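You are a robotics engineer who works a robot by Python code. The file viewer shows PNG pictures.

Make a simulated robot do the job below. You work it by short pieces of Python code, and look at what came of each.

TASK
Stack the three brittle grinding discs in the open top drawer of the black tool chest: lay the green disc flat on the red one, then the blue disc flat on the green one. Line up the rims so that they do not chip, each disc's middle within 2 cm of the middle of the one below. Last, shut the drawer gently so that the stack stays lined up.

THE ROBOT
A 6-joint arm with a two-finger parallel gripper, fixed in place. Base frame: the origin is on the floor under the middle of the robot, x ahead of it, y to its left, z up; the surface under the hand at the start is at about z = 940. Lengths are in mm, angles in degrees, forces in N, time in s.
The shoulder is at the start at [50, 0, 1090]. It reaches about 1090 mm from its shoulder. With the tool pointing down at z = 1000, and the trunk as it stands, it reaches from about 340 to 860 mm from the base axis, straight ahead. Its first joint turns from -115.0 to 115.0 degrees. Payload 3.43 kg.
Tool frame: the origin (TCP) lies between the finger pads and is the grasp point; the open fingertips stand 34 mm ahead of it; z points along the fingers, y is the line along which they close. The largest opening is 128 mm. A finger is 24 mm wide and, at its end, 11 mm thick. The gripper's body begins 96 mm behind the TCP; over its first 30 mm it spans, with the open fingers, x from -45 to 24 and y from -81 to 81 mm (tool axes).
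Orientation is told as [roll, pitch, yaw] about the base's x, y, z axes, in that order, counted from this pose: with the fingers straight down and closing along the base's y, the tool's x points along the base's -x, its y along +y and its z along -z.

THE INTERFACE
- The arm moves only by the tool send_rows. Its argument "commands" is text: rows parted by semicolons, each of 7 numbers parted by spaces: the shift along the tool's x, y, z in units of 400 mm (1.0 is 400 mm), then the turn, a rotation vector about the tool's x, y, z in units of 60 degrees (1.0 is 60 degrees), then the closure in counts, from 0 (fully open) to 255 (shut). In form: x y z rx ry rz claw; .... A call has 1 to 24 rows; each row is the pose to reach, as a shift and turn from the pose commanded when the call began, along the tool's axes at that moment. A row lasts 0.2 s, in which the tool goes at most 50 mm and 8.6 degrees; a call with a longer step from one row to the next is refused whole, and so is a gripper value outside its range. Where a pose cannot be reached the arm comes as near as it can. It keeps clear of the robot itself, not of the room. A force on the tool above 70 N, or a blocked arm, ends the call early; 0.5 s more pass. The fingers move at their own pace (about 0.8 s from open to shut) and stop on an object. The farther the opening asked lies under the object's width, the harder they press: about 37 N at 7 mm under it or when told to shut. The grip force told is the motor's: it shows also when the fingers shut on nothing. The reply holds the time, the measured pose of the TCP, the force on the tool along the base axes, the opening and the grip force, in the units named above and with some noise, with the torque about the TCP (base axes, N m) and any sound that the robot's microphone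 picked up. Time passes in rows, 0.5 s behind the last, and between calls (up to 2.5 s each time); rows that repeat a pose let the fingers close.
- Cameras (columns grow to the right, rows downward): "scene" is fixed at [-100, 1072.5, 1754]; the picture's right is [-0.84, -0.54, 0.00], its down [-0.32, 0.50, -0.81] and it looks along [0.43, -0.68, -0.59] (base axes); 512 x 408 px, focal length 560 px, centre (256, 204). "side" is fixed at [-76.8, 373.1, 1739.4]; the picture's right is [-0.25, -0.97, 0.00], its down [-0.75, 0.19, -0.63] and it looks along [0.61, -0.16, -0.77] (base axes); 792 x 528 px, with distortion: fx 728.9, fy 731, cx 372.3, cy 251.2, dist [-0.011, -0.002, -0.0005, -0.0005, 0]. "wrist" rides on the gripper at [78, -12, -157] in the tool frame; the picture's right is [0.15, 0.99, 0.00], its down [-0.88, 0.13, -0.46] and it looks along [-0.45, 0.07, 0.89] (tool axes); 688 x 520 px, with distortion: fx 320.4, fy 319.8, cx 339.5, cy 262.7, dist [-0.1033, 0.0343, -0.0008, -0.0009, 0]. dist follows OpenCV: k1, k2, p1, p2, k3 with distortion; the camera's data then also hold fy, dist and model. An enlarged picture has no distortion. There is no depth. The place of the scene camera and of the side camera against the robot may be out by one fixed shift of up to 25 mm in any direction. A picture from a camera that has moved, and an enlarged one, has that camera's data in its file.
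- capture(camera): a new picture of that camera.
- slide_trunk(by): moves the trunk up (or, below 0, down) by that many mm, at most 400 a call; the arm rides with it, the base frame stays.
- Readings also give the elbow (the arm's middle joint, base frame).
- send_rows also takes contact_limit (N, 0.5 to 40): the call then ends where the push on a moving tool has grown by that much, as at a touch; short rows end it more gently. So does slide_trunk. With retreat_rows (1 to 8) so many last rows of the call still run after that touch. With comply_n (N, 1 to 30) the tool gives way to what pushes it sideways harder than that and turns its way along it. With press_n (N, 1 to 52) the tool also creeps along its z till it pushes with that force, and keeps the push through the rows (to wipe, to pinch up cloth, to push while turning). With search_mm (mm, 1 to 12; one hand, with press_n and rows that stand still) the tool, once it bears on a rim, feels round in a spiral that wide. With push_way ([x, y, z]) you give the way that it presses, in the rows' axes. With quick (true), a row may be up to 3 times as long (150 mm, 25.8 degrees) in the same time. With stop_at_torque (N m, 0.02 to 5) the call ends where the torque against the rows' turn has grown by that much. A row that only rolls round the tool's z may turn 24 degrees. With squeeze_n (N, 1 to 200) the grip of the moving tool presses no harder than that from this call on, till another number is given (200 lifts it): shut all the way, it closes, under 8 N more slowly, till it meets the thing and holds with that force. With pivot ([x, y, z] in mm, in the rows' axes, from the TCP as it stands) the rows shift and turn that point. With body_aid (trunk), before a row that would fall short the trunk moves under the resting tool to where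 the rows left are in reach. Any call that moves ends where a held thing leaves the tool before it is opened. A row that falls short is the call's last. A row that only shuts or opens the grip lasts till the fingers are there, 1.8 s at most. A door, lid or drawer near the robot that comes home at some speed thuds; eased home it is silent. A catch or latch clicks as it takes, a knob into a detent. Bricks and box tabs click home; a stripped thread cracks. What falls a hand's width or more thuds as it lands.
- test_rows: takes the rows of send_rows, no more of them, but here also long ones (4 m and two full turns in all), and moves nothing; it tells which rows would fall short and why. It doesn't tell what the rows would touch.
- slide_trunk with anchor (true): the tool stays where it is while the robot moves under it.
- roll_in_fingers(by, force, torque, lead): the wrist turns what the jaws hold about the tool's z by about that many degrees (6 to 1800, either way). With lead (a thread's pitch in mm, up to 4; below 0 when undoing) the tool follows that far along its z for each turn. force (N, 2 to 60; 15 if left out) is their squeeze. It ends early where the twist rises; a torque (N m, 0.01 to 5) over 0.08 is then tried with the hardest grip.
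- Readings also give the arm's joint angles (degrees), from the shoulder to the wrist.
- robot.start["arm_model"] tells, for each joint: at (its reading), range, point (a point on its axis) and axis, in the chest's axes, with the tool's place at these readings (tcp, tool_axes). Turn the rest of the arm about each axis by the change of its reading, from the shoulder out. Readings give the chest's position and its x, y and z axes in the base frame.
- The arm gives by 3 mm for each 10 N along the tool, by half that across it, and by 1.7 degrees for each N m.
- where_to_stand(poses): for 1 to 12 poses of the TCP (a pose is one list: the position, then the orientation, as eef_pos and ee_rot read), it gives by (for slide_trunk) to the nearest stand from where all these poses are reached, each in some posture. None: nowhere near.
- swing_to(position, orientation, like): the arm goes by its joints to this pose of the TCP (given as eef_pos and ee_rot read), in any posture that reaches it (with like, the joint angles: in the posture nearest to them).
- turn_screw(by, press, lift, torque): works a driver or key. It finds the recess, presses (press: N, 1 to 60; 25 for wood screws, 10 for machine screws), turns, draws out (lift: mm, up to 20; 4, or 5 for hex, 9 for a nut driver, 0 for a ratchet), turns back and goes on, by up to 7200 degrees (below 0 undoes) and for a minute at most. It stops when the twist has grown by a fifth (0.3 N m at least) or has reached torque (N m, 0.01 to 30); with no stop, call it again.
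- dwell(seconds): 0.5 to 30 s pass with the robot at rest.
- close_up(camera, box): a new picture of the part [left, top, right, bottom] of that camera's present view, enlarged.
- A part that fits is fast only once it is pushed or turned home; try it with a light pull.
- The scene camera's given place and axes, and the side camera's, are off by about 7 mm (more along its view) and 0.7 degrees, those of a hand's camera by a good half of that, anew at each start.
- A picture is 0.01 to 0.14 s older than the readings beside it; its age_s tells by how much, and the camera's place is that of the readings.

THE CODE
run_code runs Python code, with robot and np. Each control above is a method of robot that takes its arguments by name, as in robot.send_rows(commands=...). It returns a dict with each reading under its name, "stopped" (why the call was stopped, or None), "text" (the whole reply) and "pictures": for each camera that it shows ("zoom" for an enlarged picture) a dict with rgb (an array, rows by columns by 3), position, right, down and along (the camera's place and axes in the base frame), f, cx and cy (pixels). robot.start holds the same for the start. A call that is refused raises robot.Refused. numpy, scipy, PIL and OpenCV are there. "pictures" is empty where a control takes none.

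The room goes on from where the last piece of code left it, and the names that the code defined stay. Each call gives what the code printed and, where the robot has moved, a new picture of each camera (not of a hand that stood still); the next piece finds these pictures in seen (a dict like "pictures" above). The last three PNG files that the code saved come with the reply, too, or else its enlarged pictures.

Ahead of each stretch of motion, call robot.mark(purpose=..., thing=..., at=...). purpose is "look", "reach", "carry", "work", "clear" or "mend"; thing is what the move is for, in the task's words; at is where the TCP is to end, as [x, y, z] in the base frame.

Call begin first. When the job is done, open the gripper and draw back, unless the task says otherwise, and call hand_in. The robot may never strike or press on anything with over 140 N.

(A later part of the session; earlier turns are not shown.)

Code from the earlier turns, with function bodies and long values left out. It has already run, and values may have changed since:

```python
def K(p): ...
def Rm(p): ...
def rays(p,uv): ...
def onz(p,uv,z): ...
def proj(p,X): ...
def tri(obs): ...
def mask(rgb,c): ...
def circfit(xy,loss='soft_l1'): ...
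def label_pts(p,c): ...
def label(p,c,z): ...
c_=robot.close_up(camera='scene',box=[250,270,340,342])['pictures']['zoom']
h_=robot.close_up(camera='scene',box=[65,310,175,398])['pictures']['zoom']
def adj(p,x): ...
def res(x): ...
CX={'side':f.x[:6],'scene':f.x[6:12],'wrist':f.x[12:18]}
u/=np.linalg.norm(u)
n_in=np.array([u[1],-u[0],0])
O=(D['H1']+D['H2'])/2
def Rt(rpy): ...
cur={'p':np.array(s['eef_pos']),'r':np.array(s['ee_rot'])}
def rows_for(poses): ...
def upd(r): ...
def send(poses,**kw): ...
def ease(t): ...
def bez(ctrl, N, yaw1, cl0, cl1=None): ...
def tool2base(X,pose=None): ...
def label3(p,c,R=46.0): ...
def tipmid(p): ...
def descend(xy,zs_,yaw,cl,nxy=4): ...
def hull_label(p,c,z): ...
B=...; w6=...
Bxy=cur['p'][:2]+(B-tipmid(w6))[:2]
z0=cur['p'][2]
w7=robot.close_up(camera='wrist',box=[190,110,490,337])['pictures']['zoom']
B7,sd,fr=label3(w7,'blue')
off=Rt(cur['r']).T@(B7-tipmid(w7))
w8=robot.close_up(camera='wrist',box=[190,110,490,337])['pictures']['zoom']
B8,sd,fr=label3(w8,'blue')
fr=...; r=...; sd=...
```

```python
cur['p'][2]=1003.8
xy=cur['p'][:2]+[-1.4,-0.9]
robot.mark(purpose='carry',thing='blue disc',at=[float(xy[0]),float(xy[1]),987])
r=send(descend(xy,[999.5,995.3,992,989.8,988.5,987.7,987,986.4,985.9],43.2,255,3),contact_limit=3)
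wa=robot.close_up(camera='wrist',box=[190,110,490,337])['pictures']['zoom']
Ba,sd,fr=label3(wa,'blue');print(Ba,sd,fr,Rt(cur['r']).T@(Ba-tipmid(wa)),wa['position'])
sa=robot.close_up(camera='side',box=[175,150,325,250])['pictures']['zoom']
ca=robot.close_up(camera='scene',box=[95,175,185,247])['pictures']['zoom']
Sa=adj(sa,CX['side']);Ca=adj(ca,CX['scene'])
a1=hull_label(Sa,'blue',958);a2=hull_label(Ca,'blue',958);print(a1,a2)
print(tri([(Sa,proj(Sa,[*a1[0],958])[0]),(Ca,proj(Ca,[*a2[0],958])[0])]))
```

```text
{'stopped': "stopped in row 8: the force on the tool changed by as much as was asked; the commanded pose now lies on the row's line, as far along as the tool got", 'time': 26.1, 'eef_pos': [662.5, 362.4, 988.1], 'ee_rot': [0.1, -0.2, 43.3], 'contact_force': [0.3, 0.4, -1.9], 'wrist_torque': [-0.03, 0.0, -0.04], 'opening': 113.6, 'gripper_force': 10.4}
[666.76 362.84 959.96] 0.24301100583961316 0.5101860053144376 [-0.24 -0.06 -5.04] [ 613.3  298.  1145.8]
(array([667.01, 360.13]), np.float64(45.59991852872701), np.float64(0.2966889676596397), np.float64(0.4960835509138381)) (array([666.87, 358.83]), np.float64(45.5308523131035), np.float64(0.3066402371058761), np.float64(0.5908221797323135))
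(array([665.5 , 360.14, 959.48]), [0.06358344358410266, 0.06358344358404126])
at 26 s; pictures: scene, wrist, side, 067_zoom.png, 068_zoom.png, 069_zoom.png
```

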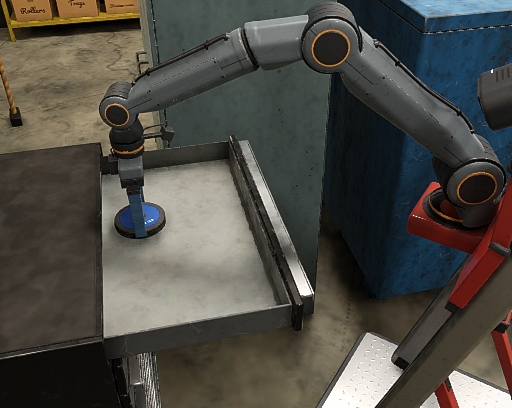

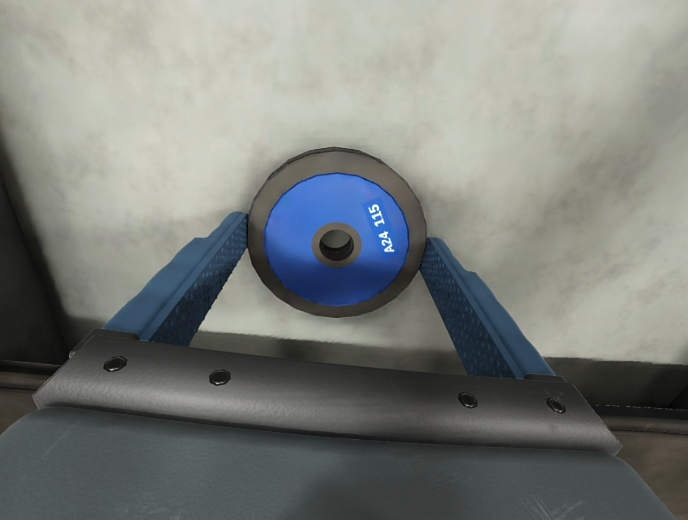

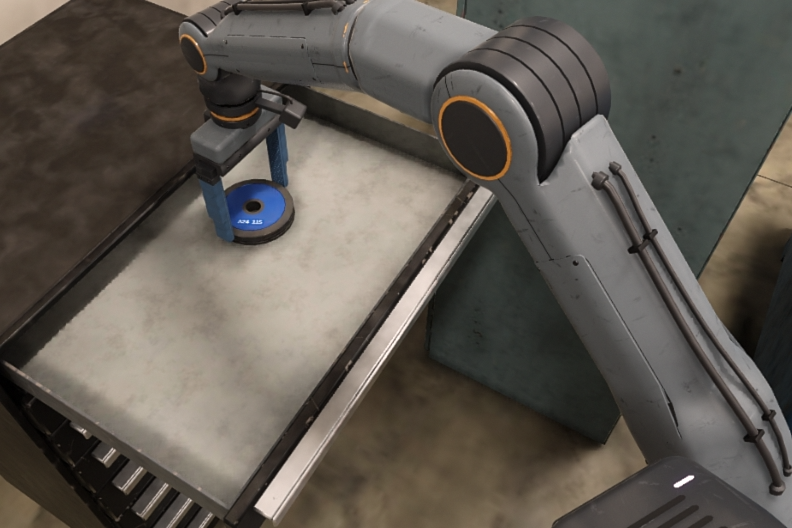

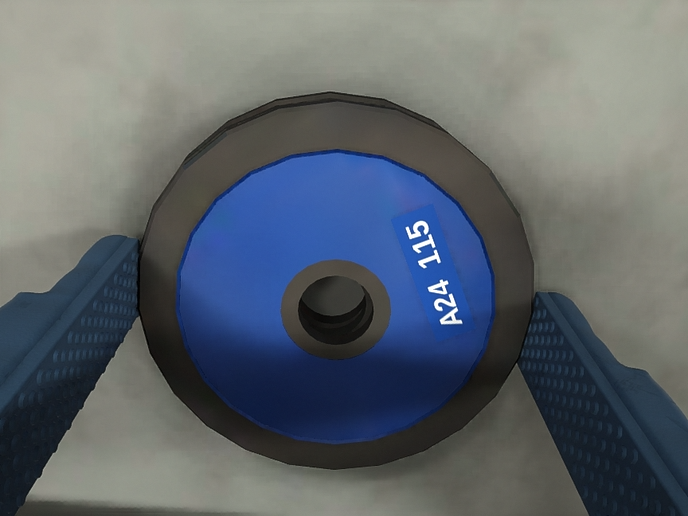

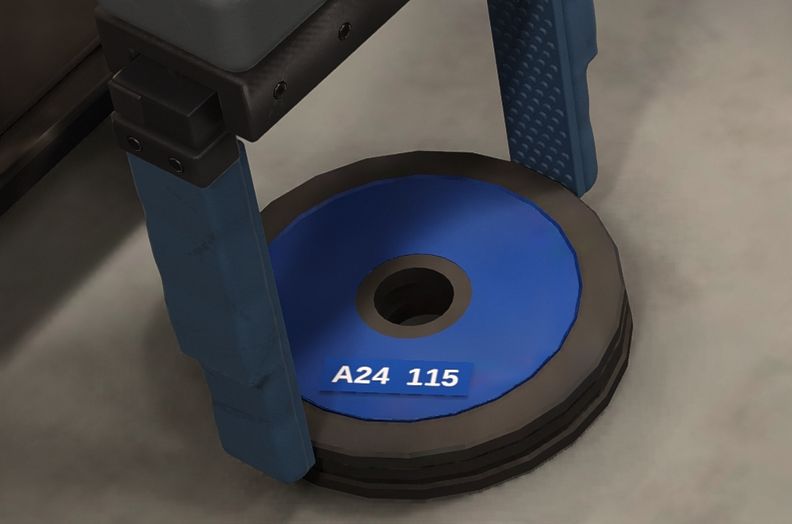

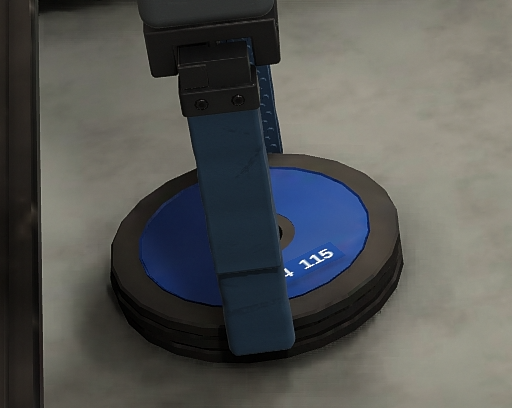

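```python
robot.mark(purpose='clear',thing='blue disc',at=[662.5,362,987])
r=upd(robot.send_rows(commands='0 0 0.003 0 0 0 255; 0 0 0.003 0 0 0 0'))
Ot=O+np.array([-3.3,2,0]);Ot[2]=1004
def along(n,z=1004): q=Ot+n_in*n; q[2]=z; return q
x,y,_=cur['p'];E=along(-34)
path=bez([[x,y,1130],along(60,1100),along(-45,1165),E],17,45.25,0)
print(np.array([[(p-Ot)@n_in,(p-Ot)@u,p[2]-34] for p,_,_ in path]))
t=robot.test_rows(commands=rows_for(path))['text'];print(t)
PP=np.array([p for p,_,_ in path]);nn=(PP-Ot)@n_in
clear=np.interp([-12,60],nn[::-1][3:],PP[::-1,2][3:])-34;print('tip heights over handle/front',clear)
if r['opening']>126 and 'every row' in t and clear.min()>1025:
    robot.mark(purpose='reach',thing='top drawer',at=[float(v) for v in E])
    r=send(path)
    sb=robot.close_up(camera='side',box=[175,160,325,260])['pictures']['zoom']
    cb=robot.close_up(camera='scene',box=[95,180,185,252])['pictures']['zoom']
    print(hull_label(adj(sb,CX['side']),'blue',958),hull_label(adj(cb,CX['scene']),'blue',958))
```

```text
{'stopped': None, 'time': 26.9, 'eef_pos': [661.9, 361.8, 986.7], 'ee_rot': [0.1, 0.3, 43.2], 'contact_force': [-0.2, -0.2, -0.4], 'wrist_torque': [0.01, 0.02, 0.01], 'opening': 127.8, 'gripper_force': 0.1}
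[[ 298.31  -70.62  956.73]
 [ 297.19  -70.29  968.62]
 [ 292.17  -68.84  987.33]
 [ 279.09  -65.14 1009.74]
 [ 255.87  -58.79 1031.07]
 [ 224.18  -50.47 1048.43]
 [ 186.8   -41.15 1061.55]
 [ 146.02  -31.58 1070.86]
 [ 103.73  -22.36 1076.55]
 [  61.66  -14.03 1078.03]
 [  21.89   -7.12 1073.25]
 [ -11.07   -2.4  1057.58]
 [ -28.78   -0.48 1031.13]
 [ -34.01   -0.07 1005.41]
 [ -34.67   -0.01  985.97]
 [ -34.25   -0.    974.02]
 [ -34.     -0.    970.  ]]
every row is in reach
tip heights over handle/front [1056.2  1077.83]
{'stopped': None, 'time': 30.7, 'eef_pos': [376.9, 175.9, 1003.8], 'ee_rot': [-0.1, -0.4, 45.2], 'contact_force': [-0.3, 1.2, -0.4], 'wrist_torque': [0.01, 0.0, -0.04], 'opening': 127.8, 'gripper_force': 0.0}
(array([667.21, 360.53]), np.float64(45.85921109798783), np.float64(0.16739227602267637), np.float64(1.0)) (array([667.03, 359.39]), np.float64(45.76935402879528), np.float64(0.2627130560818019), np.float64(1.0))
at 31 s; pictures: scene, wrist, side, 074_zoom.png, 075_zoom.png
```

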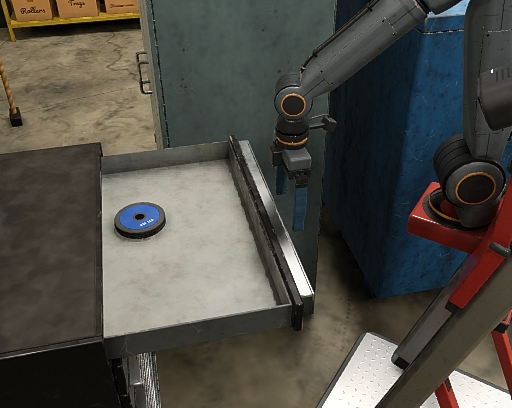

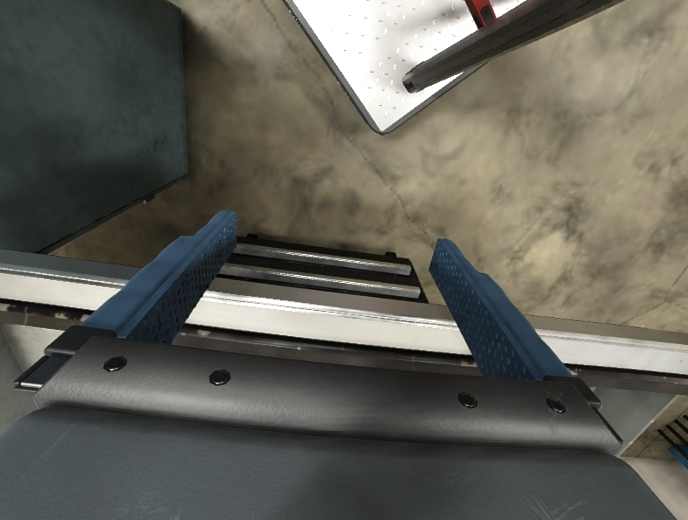

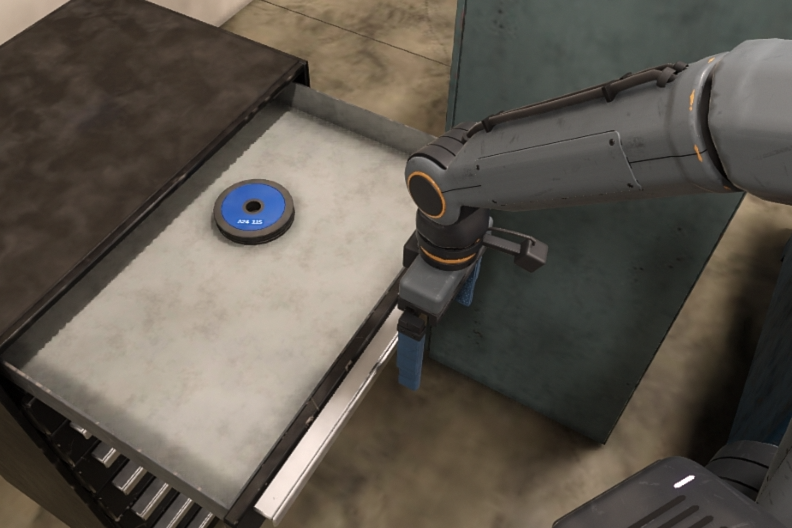

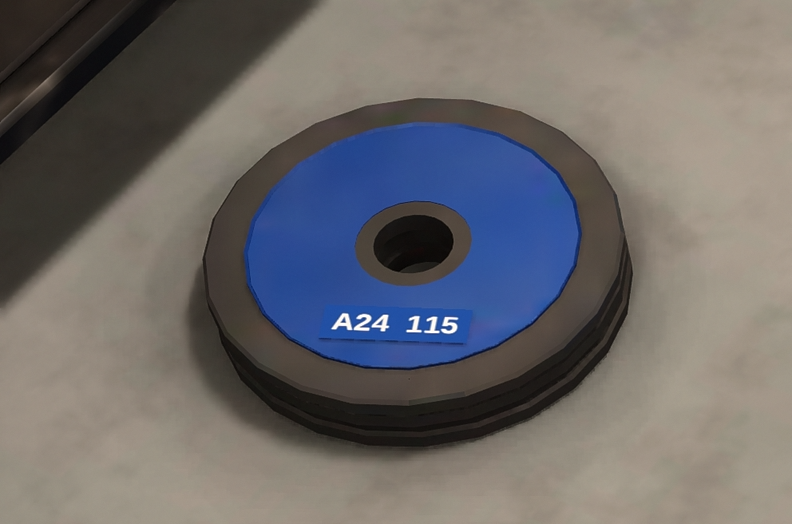

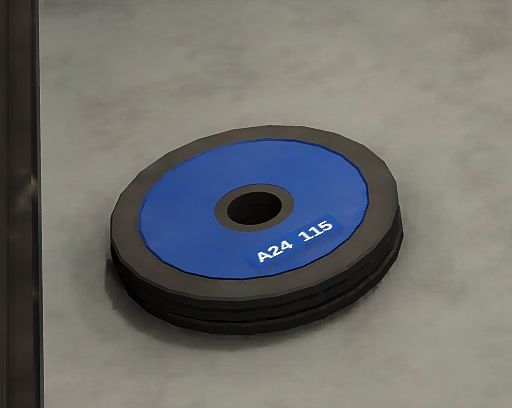

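```python
def on_u(p,uv,uu):
    v=rays(p,[uv])[0];o=p['position'];t=(uu-(o-O)@u)/(v@u);X=o+t*v
    return np.array([(X-O)@n_in,X[2]])
H=adj(h_,CX['scene'])
print('shut handle lip n,z',on_u(H,(364,337),287.7),'plate root',on_u(H,(302,343),287.5),'front',on_u(H,(248,262),313))
print('open',on_u(adj(c_,CX['scene']),(360,133),287.7),on_u(adj(c_,CX['scene']),(288,143),287.5))
n0=(cur['p']-Ot)@n_in;print(n0)
print(robot.test_rows(commands=rows_for([(along(n),[0,0,45.25],0) for n in np.linspace(0,345,12)]))['text'])
robot.mark(purpose='work',thing='top drawer',at=[float(v) for v in along(320)])
ns=n0+np.cumsum([3,4.5,4.8,4.5,3.5,3,3,3.5,4,4.5,4.8,4.8,4.8,4])
r=send([(along(n),[0,0,45.25],0) for n in ns],contact_limit=30)
print(r['text'],(cur['p']-Ot)@n_in)
sc=robot.close_up(camera='side',box=[165,150,315,250])['pictures']['zoom']
cc=hull_label(adj(sc,CX['side']),'blue',958);print(cc,(cc[0]-[667.21,360.53])@n_in[:2],(cc[0]-[667.21,360.53])@u[:2])
```

```text
shut handle lip n,z [329.23 832.78] plate root [353.94 836.19] front [363.52 924.04]
open [ -0.36 997.31] [ 23.95 998.14]
-34.281707580125875
every row is in reach
{'stopped': None, 'time': 34.0, 'eef_pos': [416.8, 213.7, 1003.5], 'ee_rot': [0.0, 0.1, 44.9], 'contact_force': [-2.5, -1.6, -0.6], 'wrist_torque': [-0.03, 0.02, -0.21], 'opening': 127.8, 'gripper_force': 0.1}
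time: 34.0
eef_pos: [416.8, 213.7, 1003.5]
ee_rot: [0.0, 0.1, 44.9]
contact_force: [-2.5, -1.6, -0.6]
wrist_torque: [-0.03, 0.02, -0.21]
opening: 127.8
gripper_force: 0.1
joint angles: [-30.3, 6.3, 0.0, 125.5, 0.0, 48.4, -14.7]
elbow: [123.8, 46.5, 1505.3]
joints allow a turn about the tool's z of: [180.0, -150.0]
trunk travel left (down, up): [-605.0, 185.0]
chest position: [49.2, -1.0, 1090.1]
chest axes: [[1.0, 0.0, 0.0001], [0.0, 1.0, 0.0], [-0.0001, 0.0, 1.0]] 20.653400407272155
(array([691.92, 385.57]), np.float64(45.82319721267984), np.float64(0.17566547262258186), np.float64(1.0)) 35.177895793021875 0.07589526409986215
at 34 s; pictures: scene, wrist, side, 079_zoom.png
```

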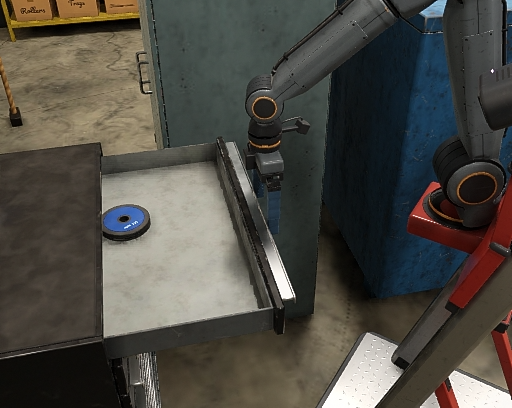

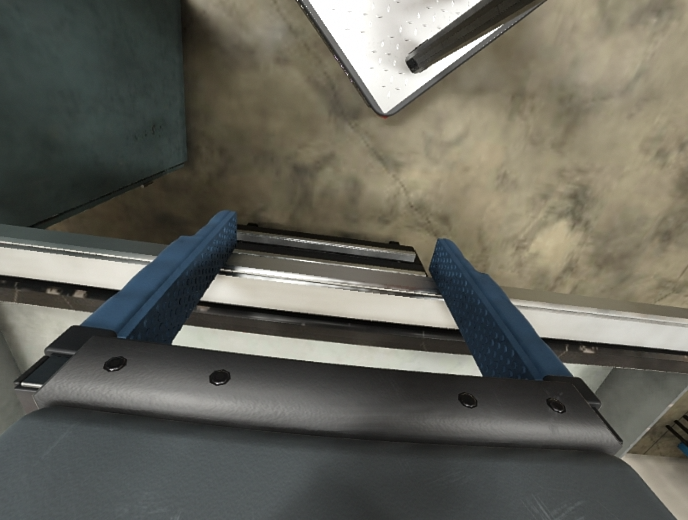

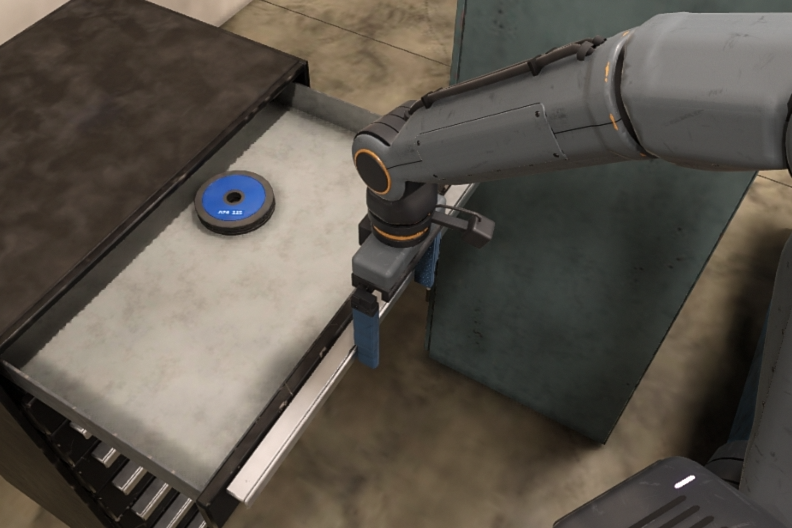

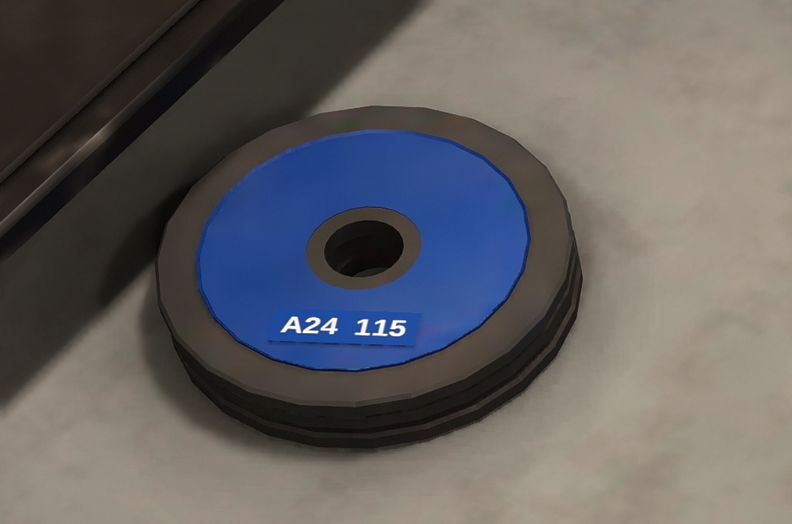

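```python
cur['p']=along(21.8);cur['r']=np.array([0,0,45.25])
v=np.array([3,6,9,11.5,13]+[13.5]*12+[13,12,10.5,9,7.5,6,4.5]);v*=(283-21.8)/v.sum()
robot.mark(purpose='work',thing='top drawer',at=[float(q) for q in along(316)])
r=send([(along(n),[0,0,45.25],0) for n in 21.8+np.cumsum(v)])
print((cur['p']-Ot)@n_in,[l for l in r['text'].split('\n') if 'sound' in l.lower()])
if not r['stopped'] and np.linalg.norm(r['contact_force'])<12:
    cur['p']=along(283);cur['r']=np.array([0,0,45.25])
    v=np.array([2.5,3.5,3.5,3.5,3,2.6,2.2,1.9,1.6,1.4,1.2]+[1.0]*13)
    r=send([(along(n),[0,0,45.25],0) for n in 283+np.cumsum(v)],contact_limit=10)
    print(r['text'],(cur['p']-Ot)@n_in)
k1=robot.close_up(camera='scene',box=[65,310,175,398])['pictures']['zoom']
k2=robot.close_up(camera='side',box=[240,40,372,128])['pictures']['zoom']
```

```text
{'stopped': None, 'time': 39.2, 'eef_pos': [601.2, 400.1, 1002.3], 'ee_rot': [0.0, 0.1, 44.9], 'contact_force': [-4.1, -2.3, 1.6], 'wrist_torque': [-0.04, 0.05, -0.15], 'opening': 127.6, 'gripper_force': 0.1}
282.85228285539347 []
{'stopped': "stopped in row 21: the force on the tool changed by as much as was asked; the commanded pose now lies on the row's line, as far along as the tool got", 'time': 43.9, 'eef_pos': [625.8, 424.7, 1001.1], 'ee_rot': [0.0, 0.2, 44.9], 'contact_force': [-0.5, -0.6, -0.2], 'wrist_torque': [-0.02, -0.01, 0.0], 'opening': 127.7, 'gripper_force': 0.1}
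time: 43.9
eef_pos: [625.8, 424.7, 1001.1]
ee_rot: [0.0, 0.2, 44.9]
contact_force: [-0.5, -0.6, -0.2]
wrist_torque: [-0.02, -0.01, 0.0]
opening: 127.7
gripper_force: 0.1
joint angles: [-36.4, 42.1, 0.0, 70.1, 0.0, 68.1, -8.6]
elbow: [300.8, 185.0, 1375.2]
joints allow a turn about the tool's z of: [180.0, -160.0]
trunk travel left (down, up): [-605.0, 185.0]
chest position: [49.3, -0.9, 1090.1]
chest axes: [[1.0, 0.0, 0.0], [0.0, 1.0, -0.0001], [0.0, 0.0001, 1.0]]
heard: click
stopped in row 21: the force on the tool changed by as much as was asked; the commanded pose now lies on the row's line, as far along as the tool got 317.64159764695285
at 44 s; pictures: scene, wrist, side, 083_zoom.png, 084_zoom.png
```

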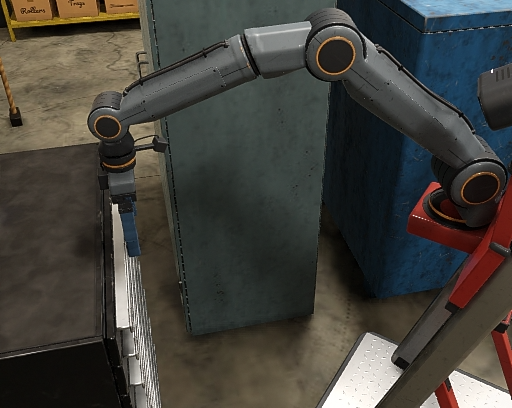

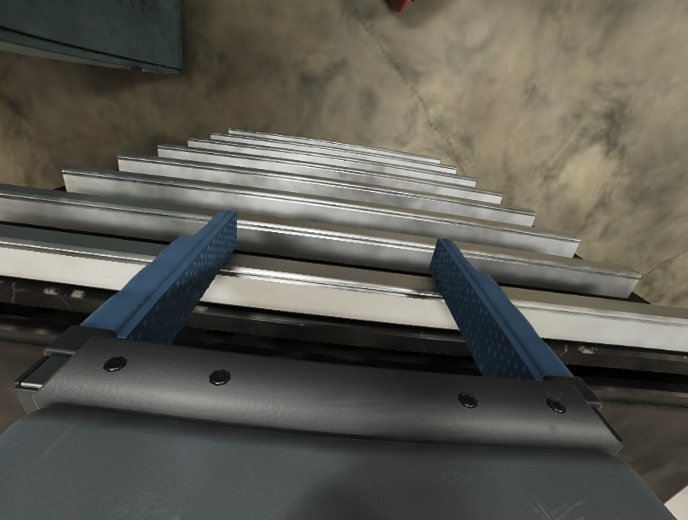

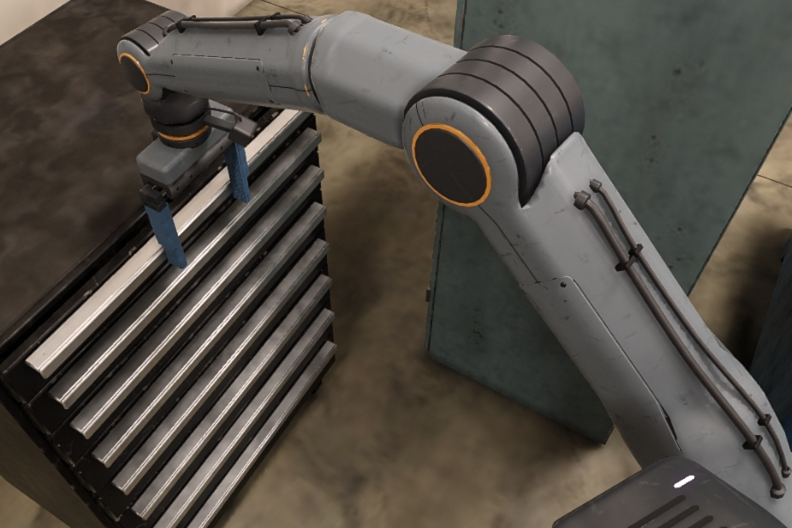

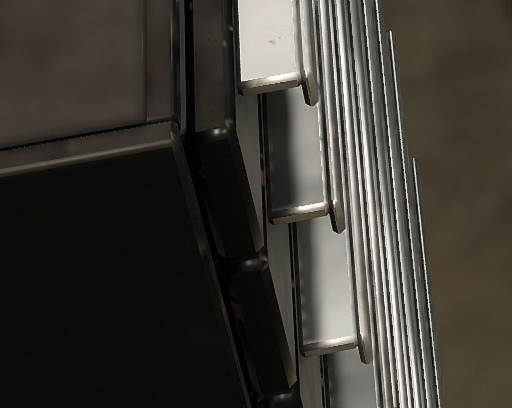

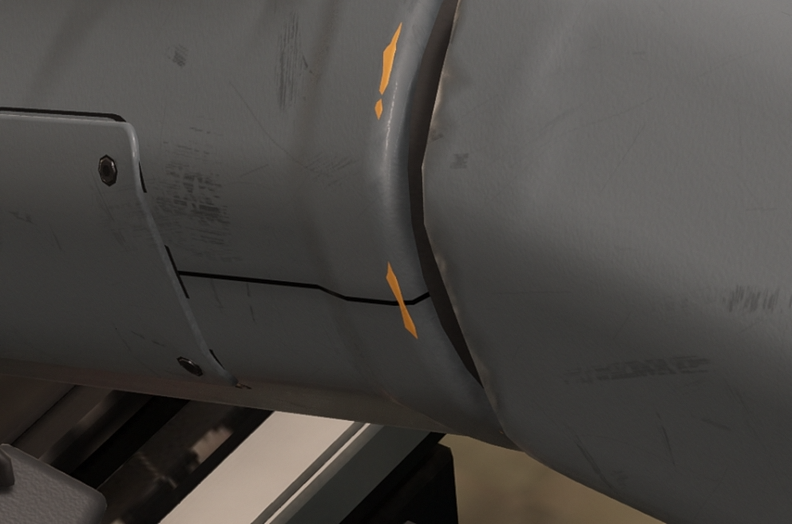

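```python
E=along(215,1130)
robot.mark(purpose='clear',thing='top drawer',at=[float(q) for q in E])
r=send(bez([along(255,1005),E],8,45,0))
print([l for l in r['text'].split('\n') if 'heard' in l])
k3=robot.close_up(camera='scene',box=[65,310,175,398])['pictures']['zoom']
H=adj(k3,CX['scene'])
print([on_u(H,q,287.5) for q in((241,83),(273,213),(302,344))])
print(np.abs(k3['rgb'].astype(float)-k1['rgb']).mean())
```

```text
{'stopped': None, 'time': 45.8, 'eef_pos': [553.9, 351.5, 1131.0], 'ee_rot': [-0.1, -0.2, 45.6], 'contact_force': [0.1, -0.1, 0.6], 'wrist_torque': [0.01, 0.01, 0.0], 'opening': 127.7, 'gripper_force': 0.0}
[]
[array([354.99, 994.72]), array([353.93, 918.98]), array([354.02, 835.55])]
3.5181047028186274
at 46 s; pictures: scene, wrist, side, 087_zoom.png
```

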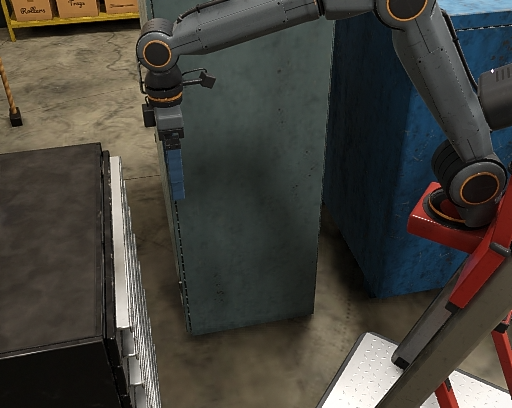

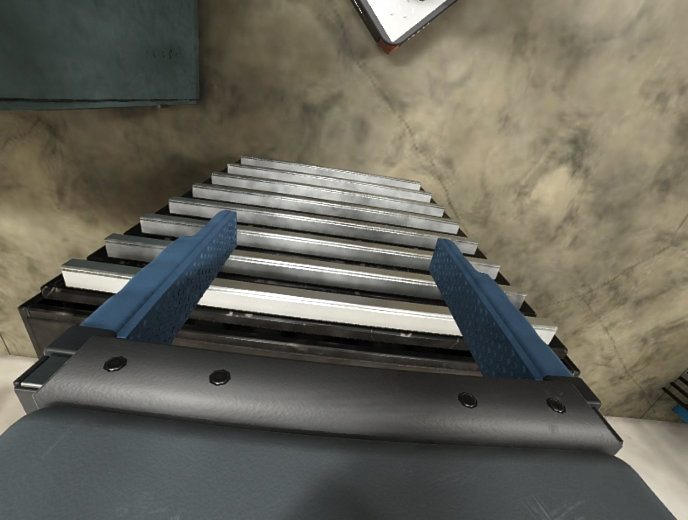

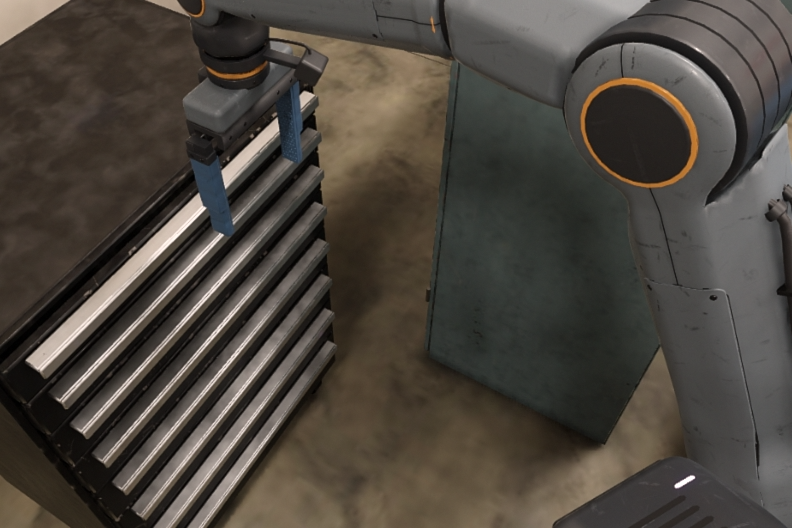

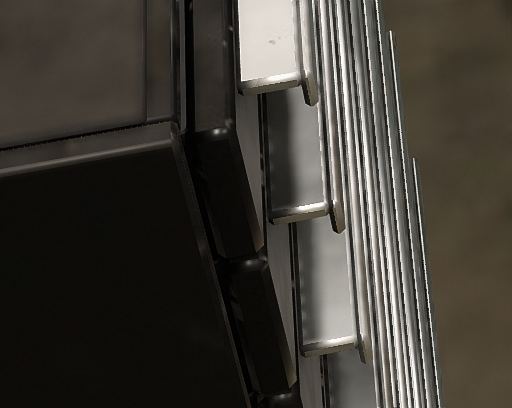

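Request:
hand_in()

```text
Handed in.
```

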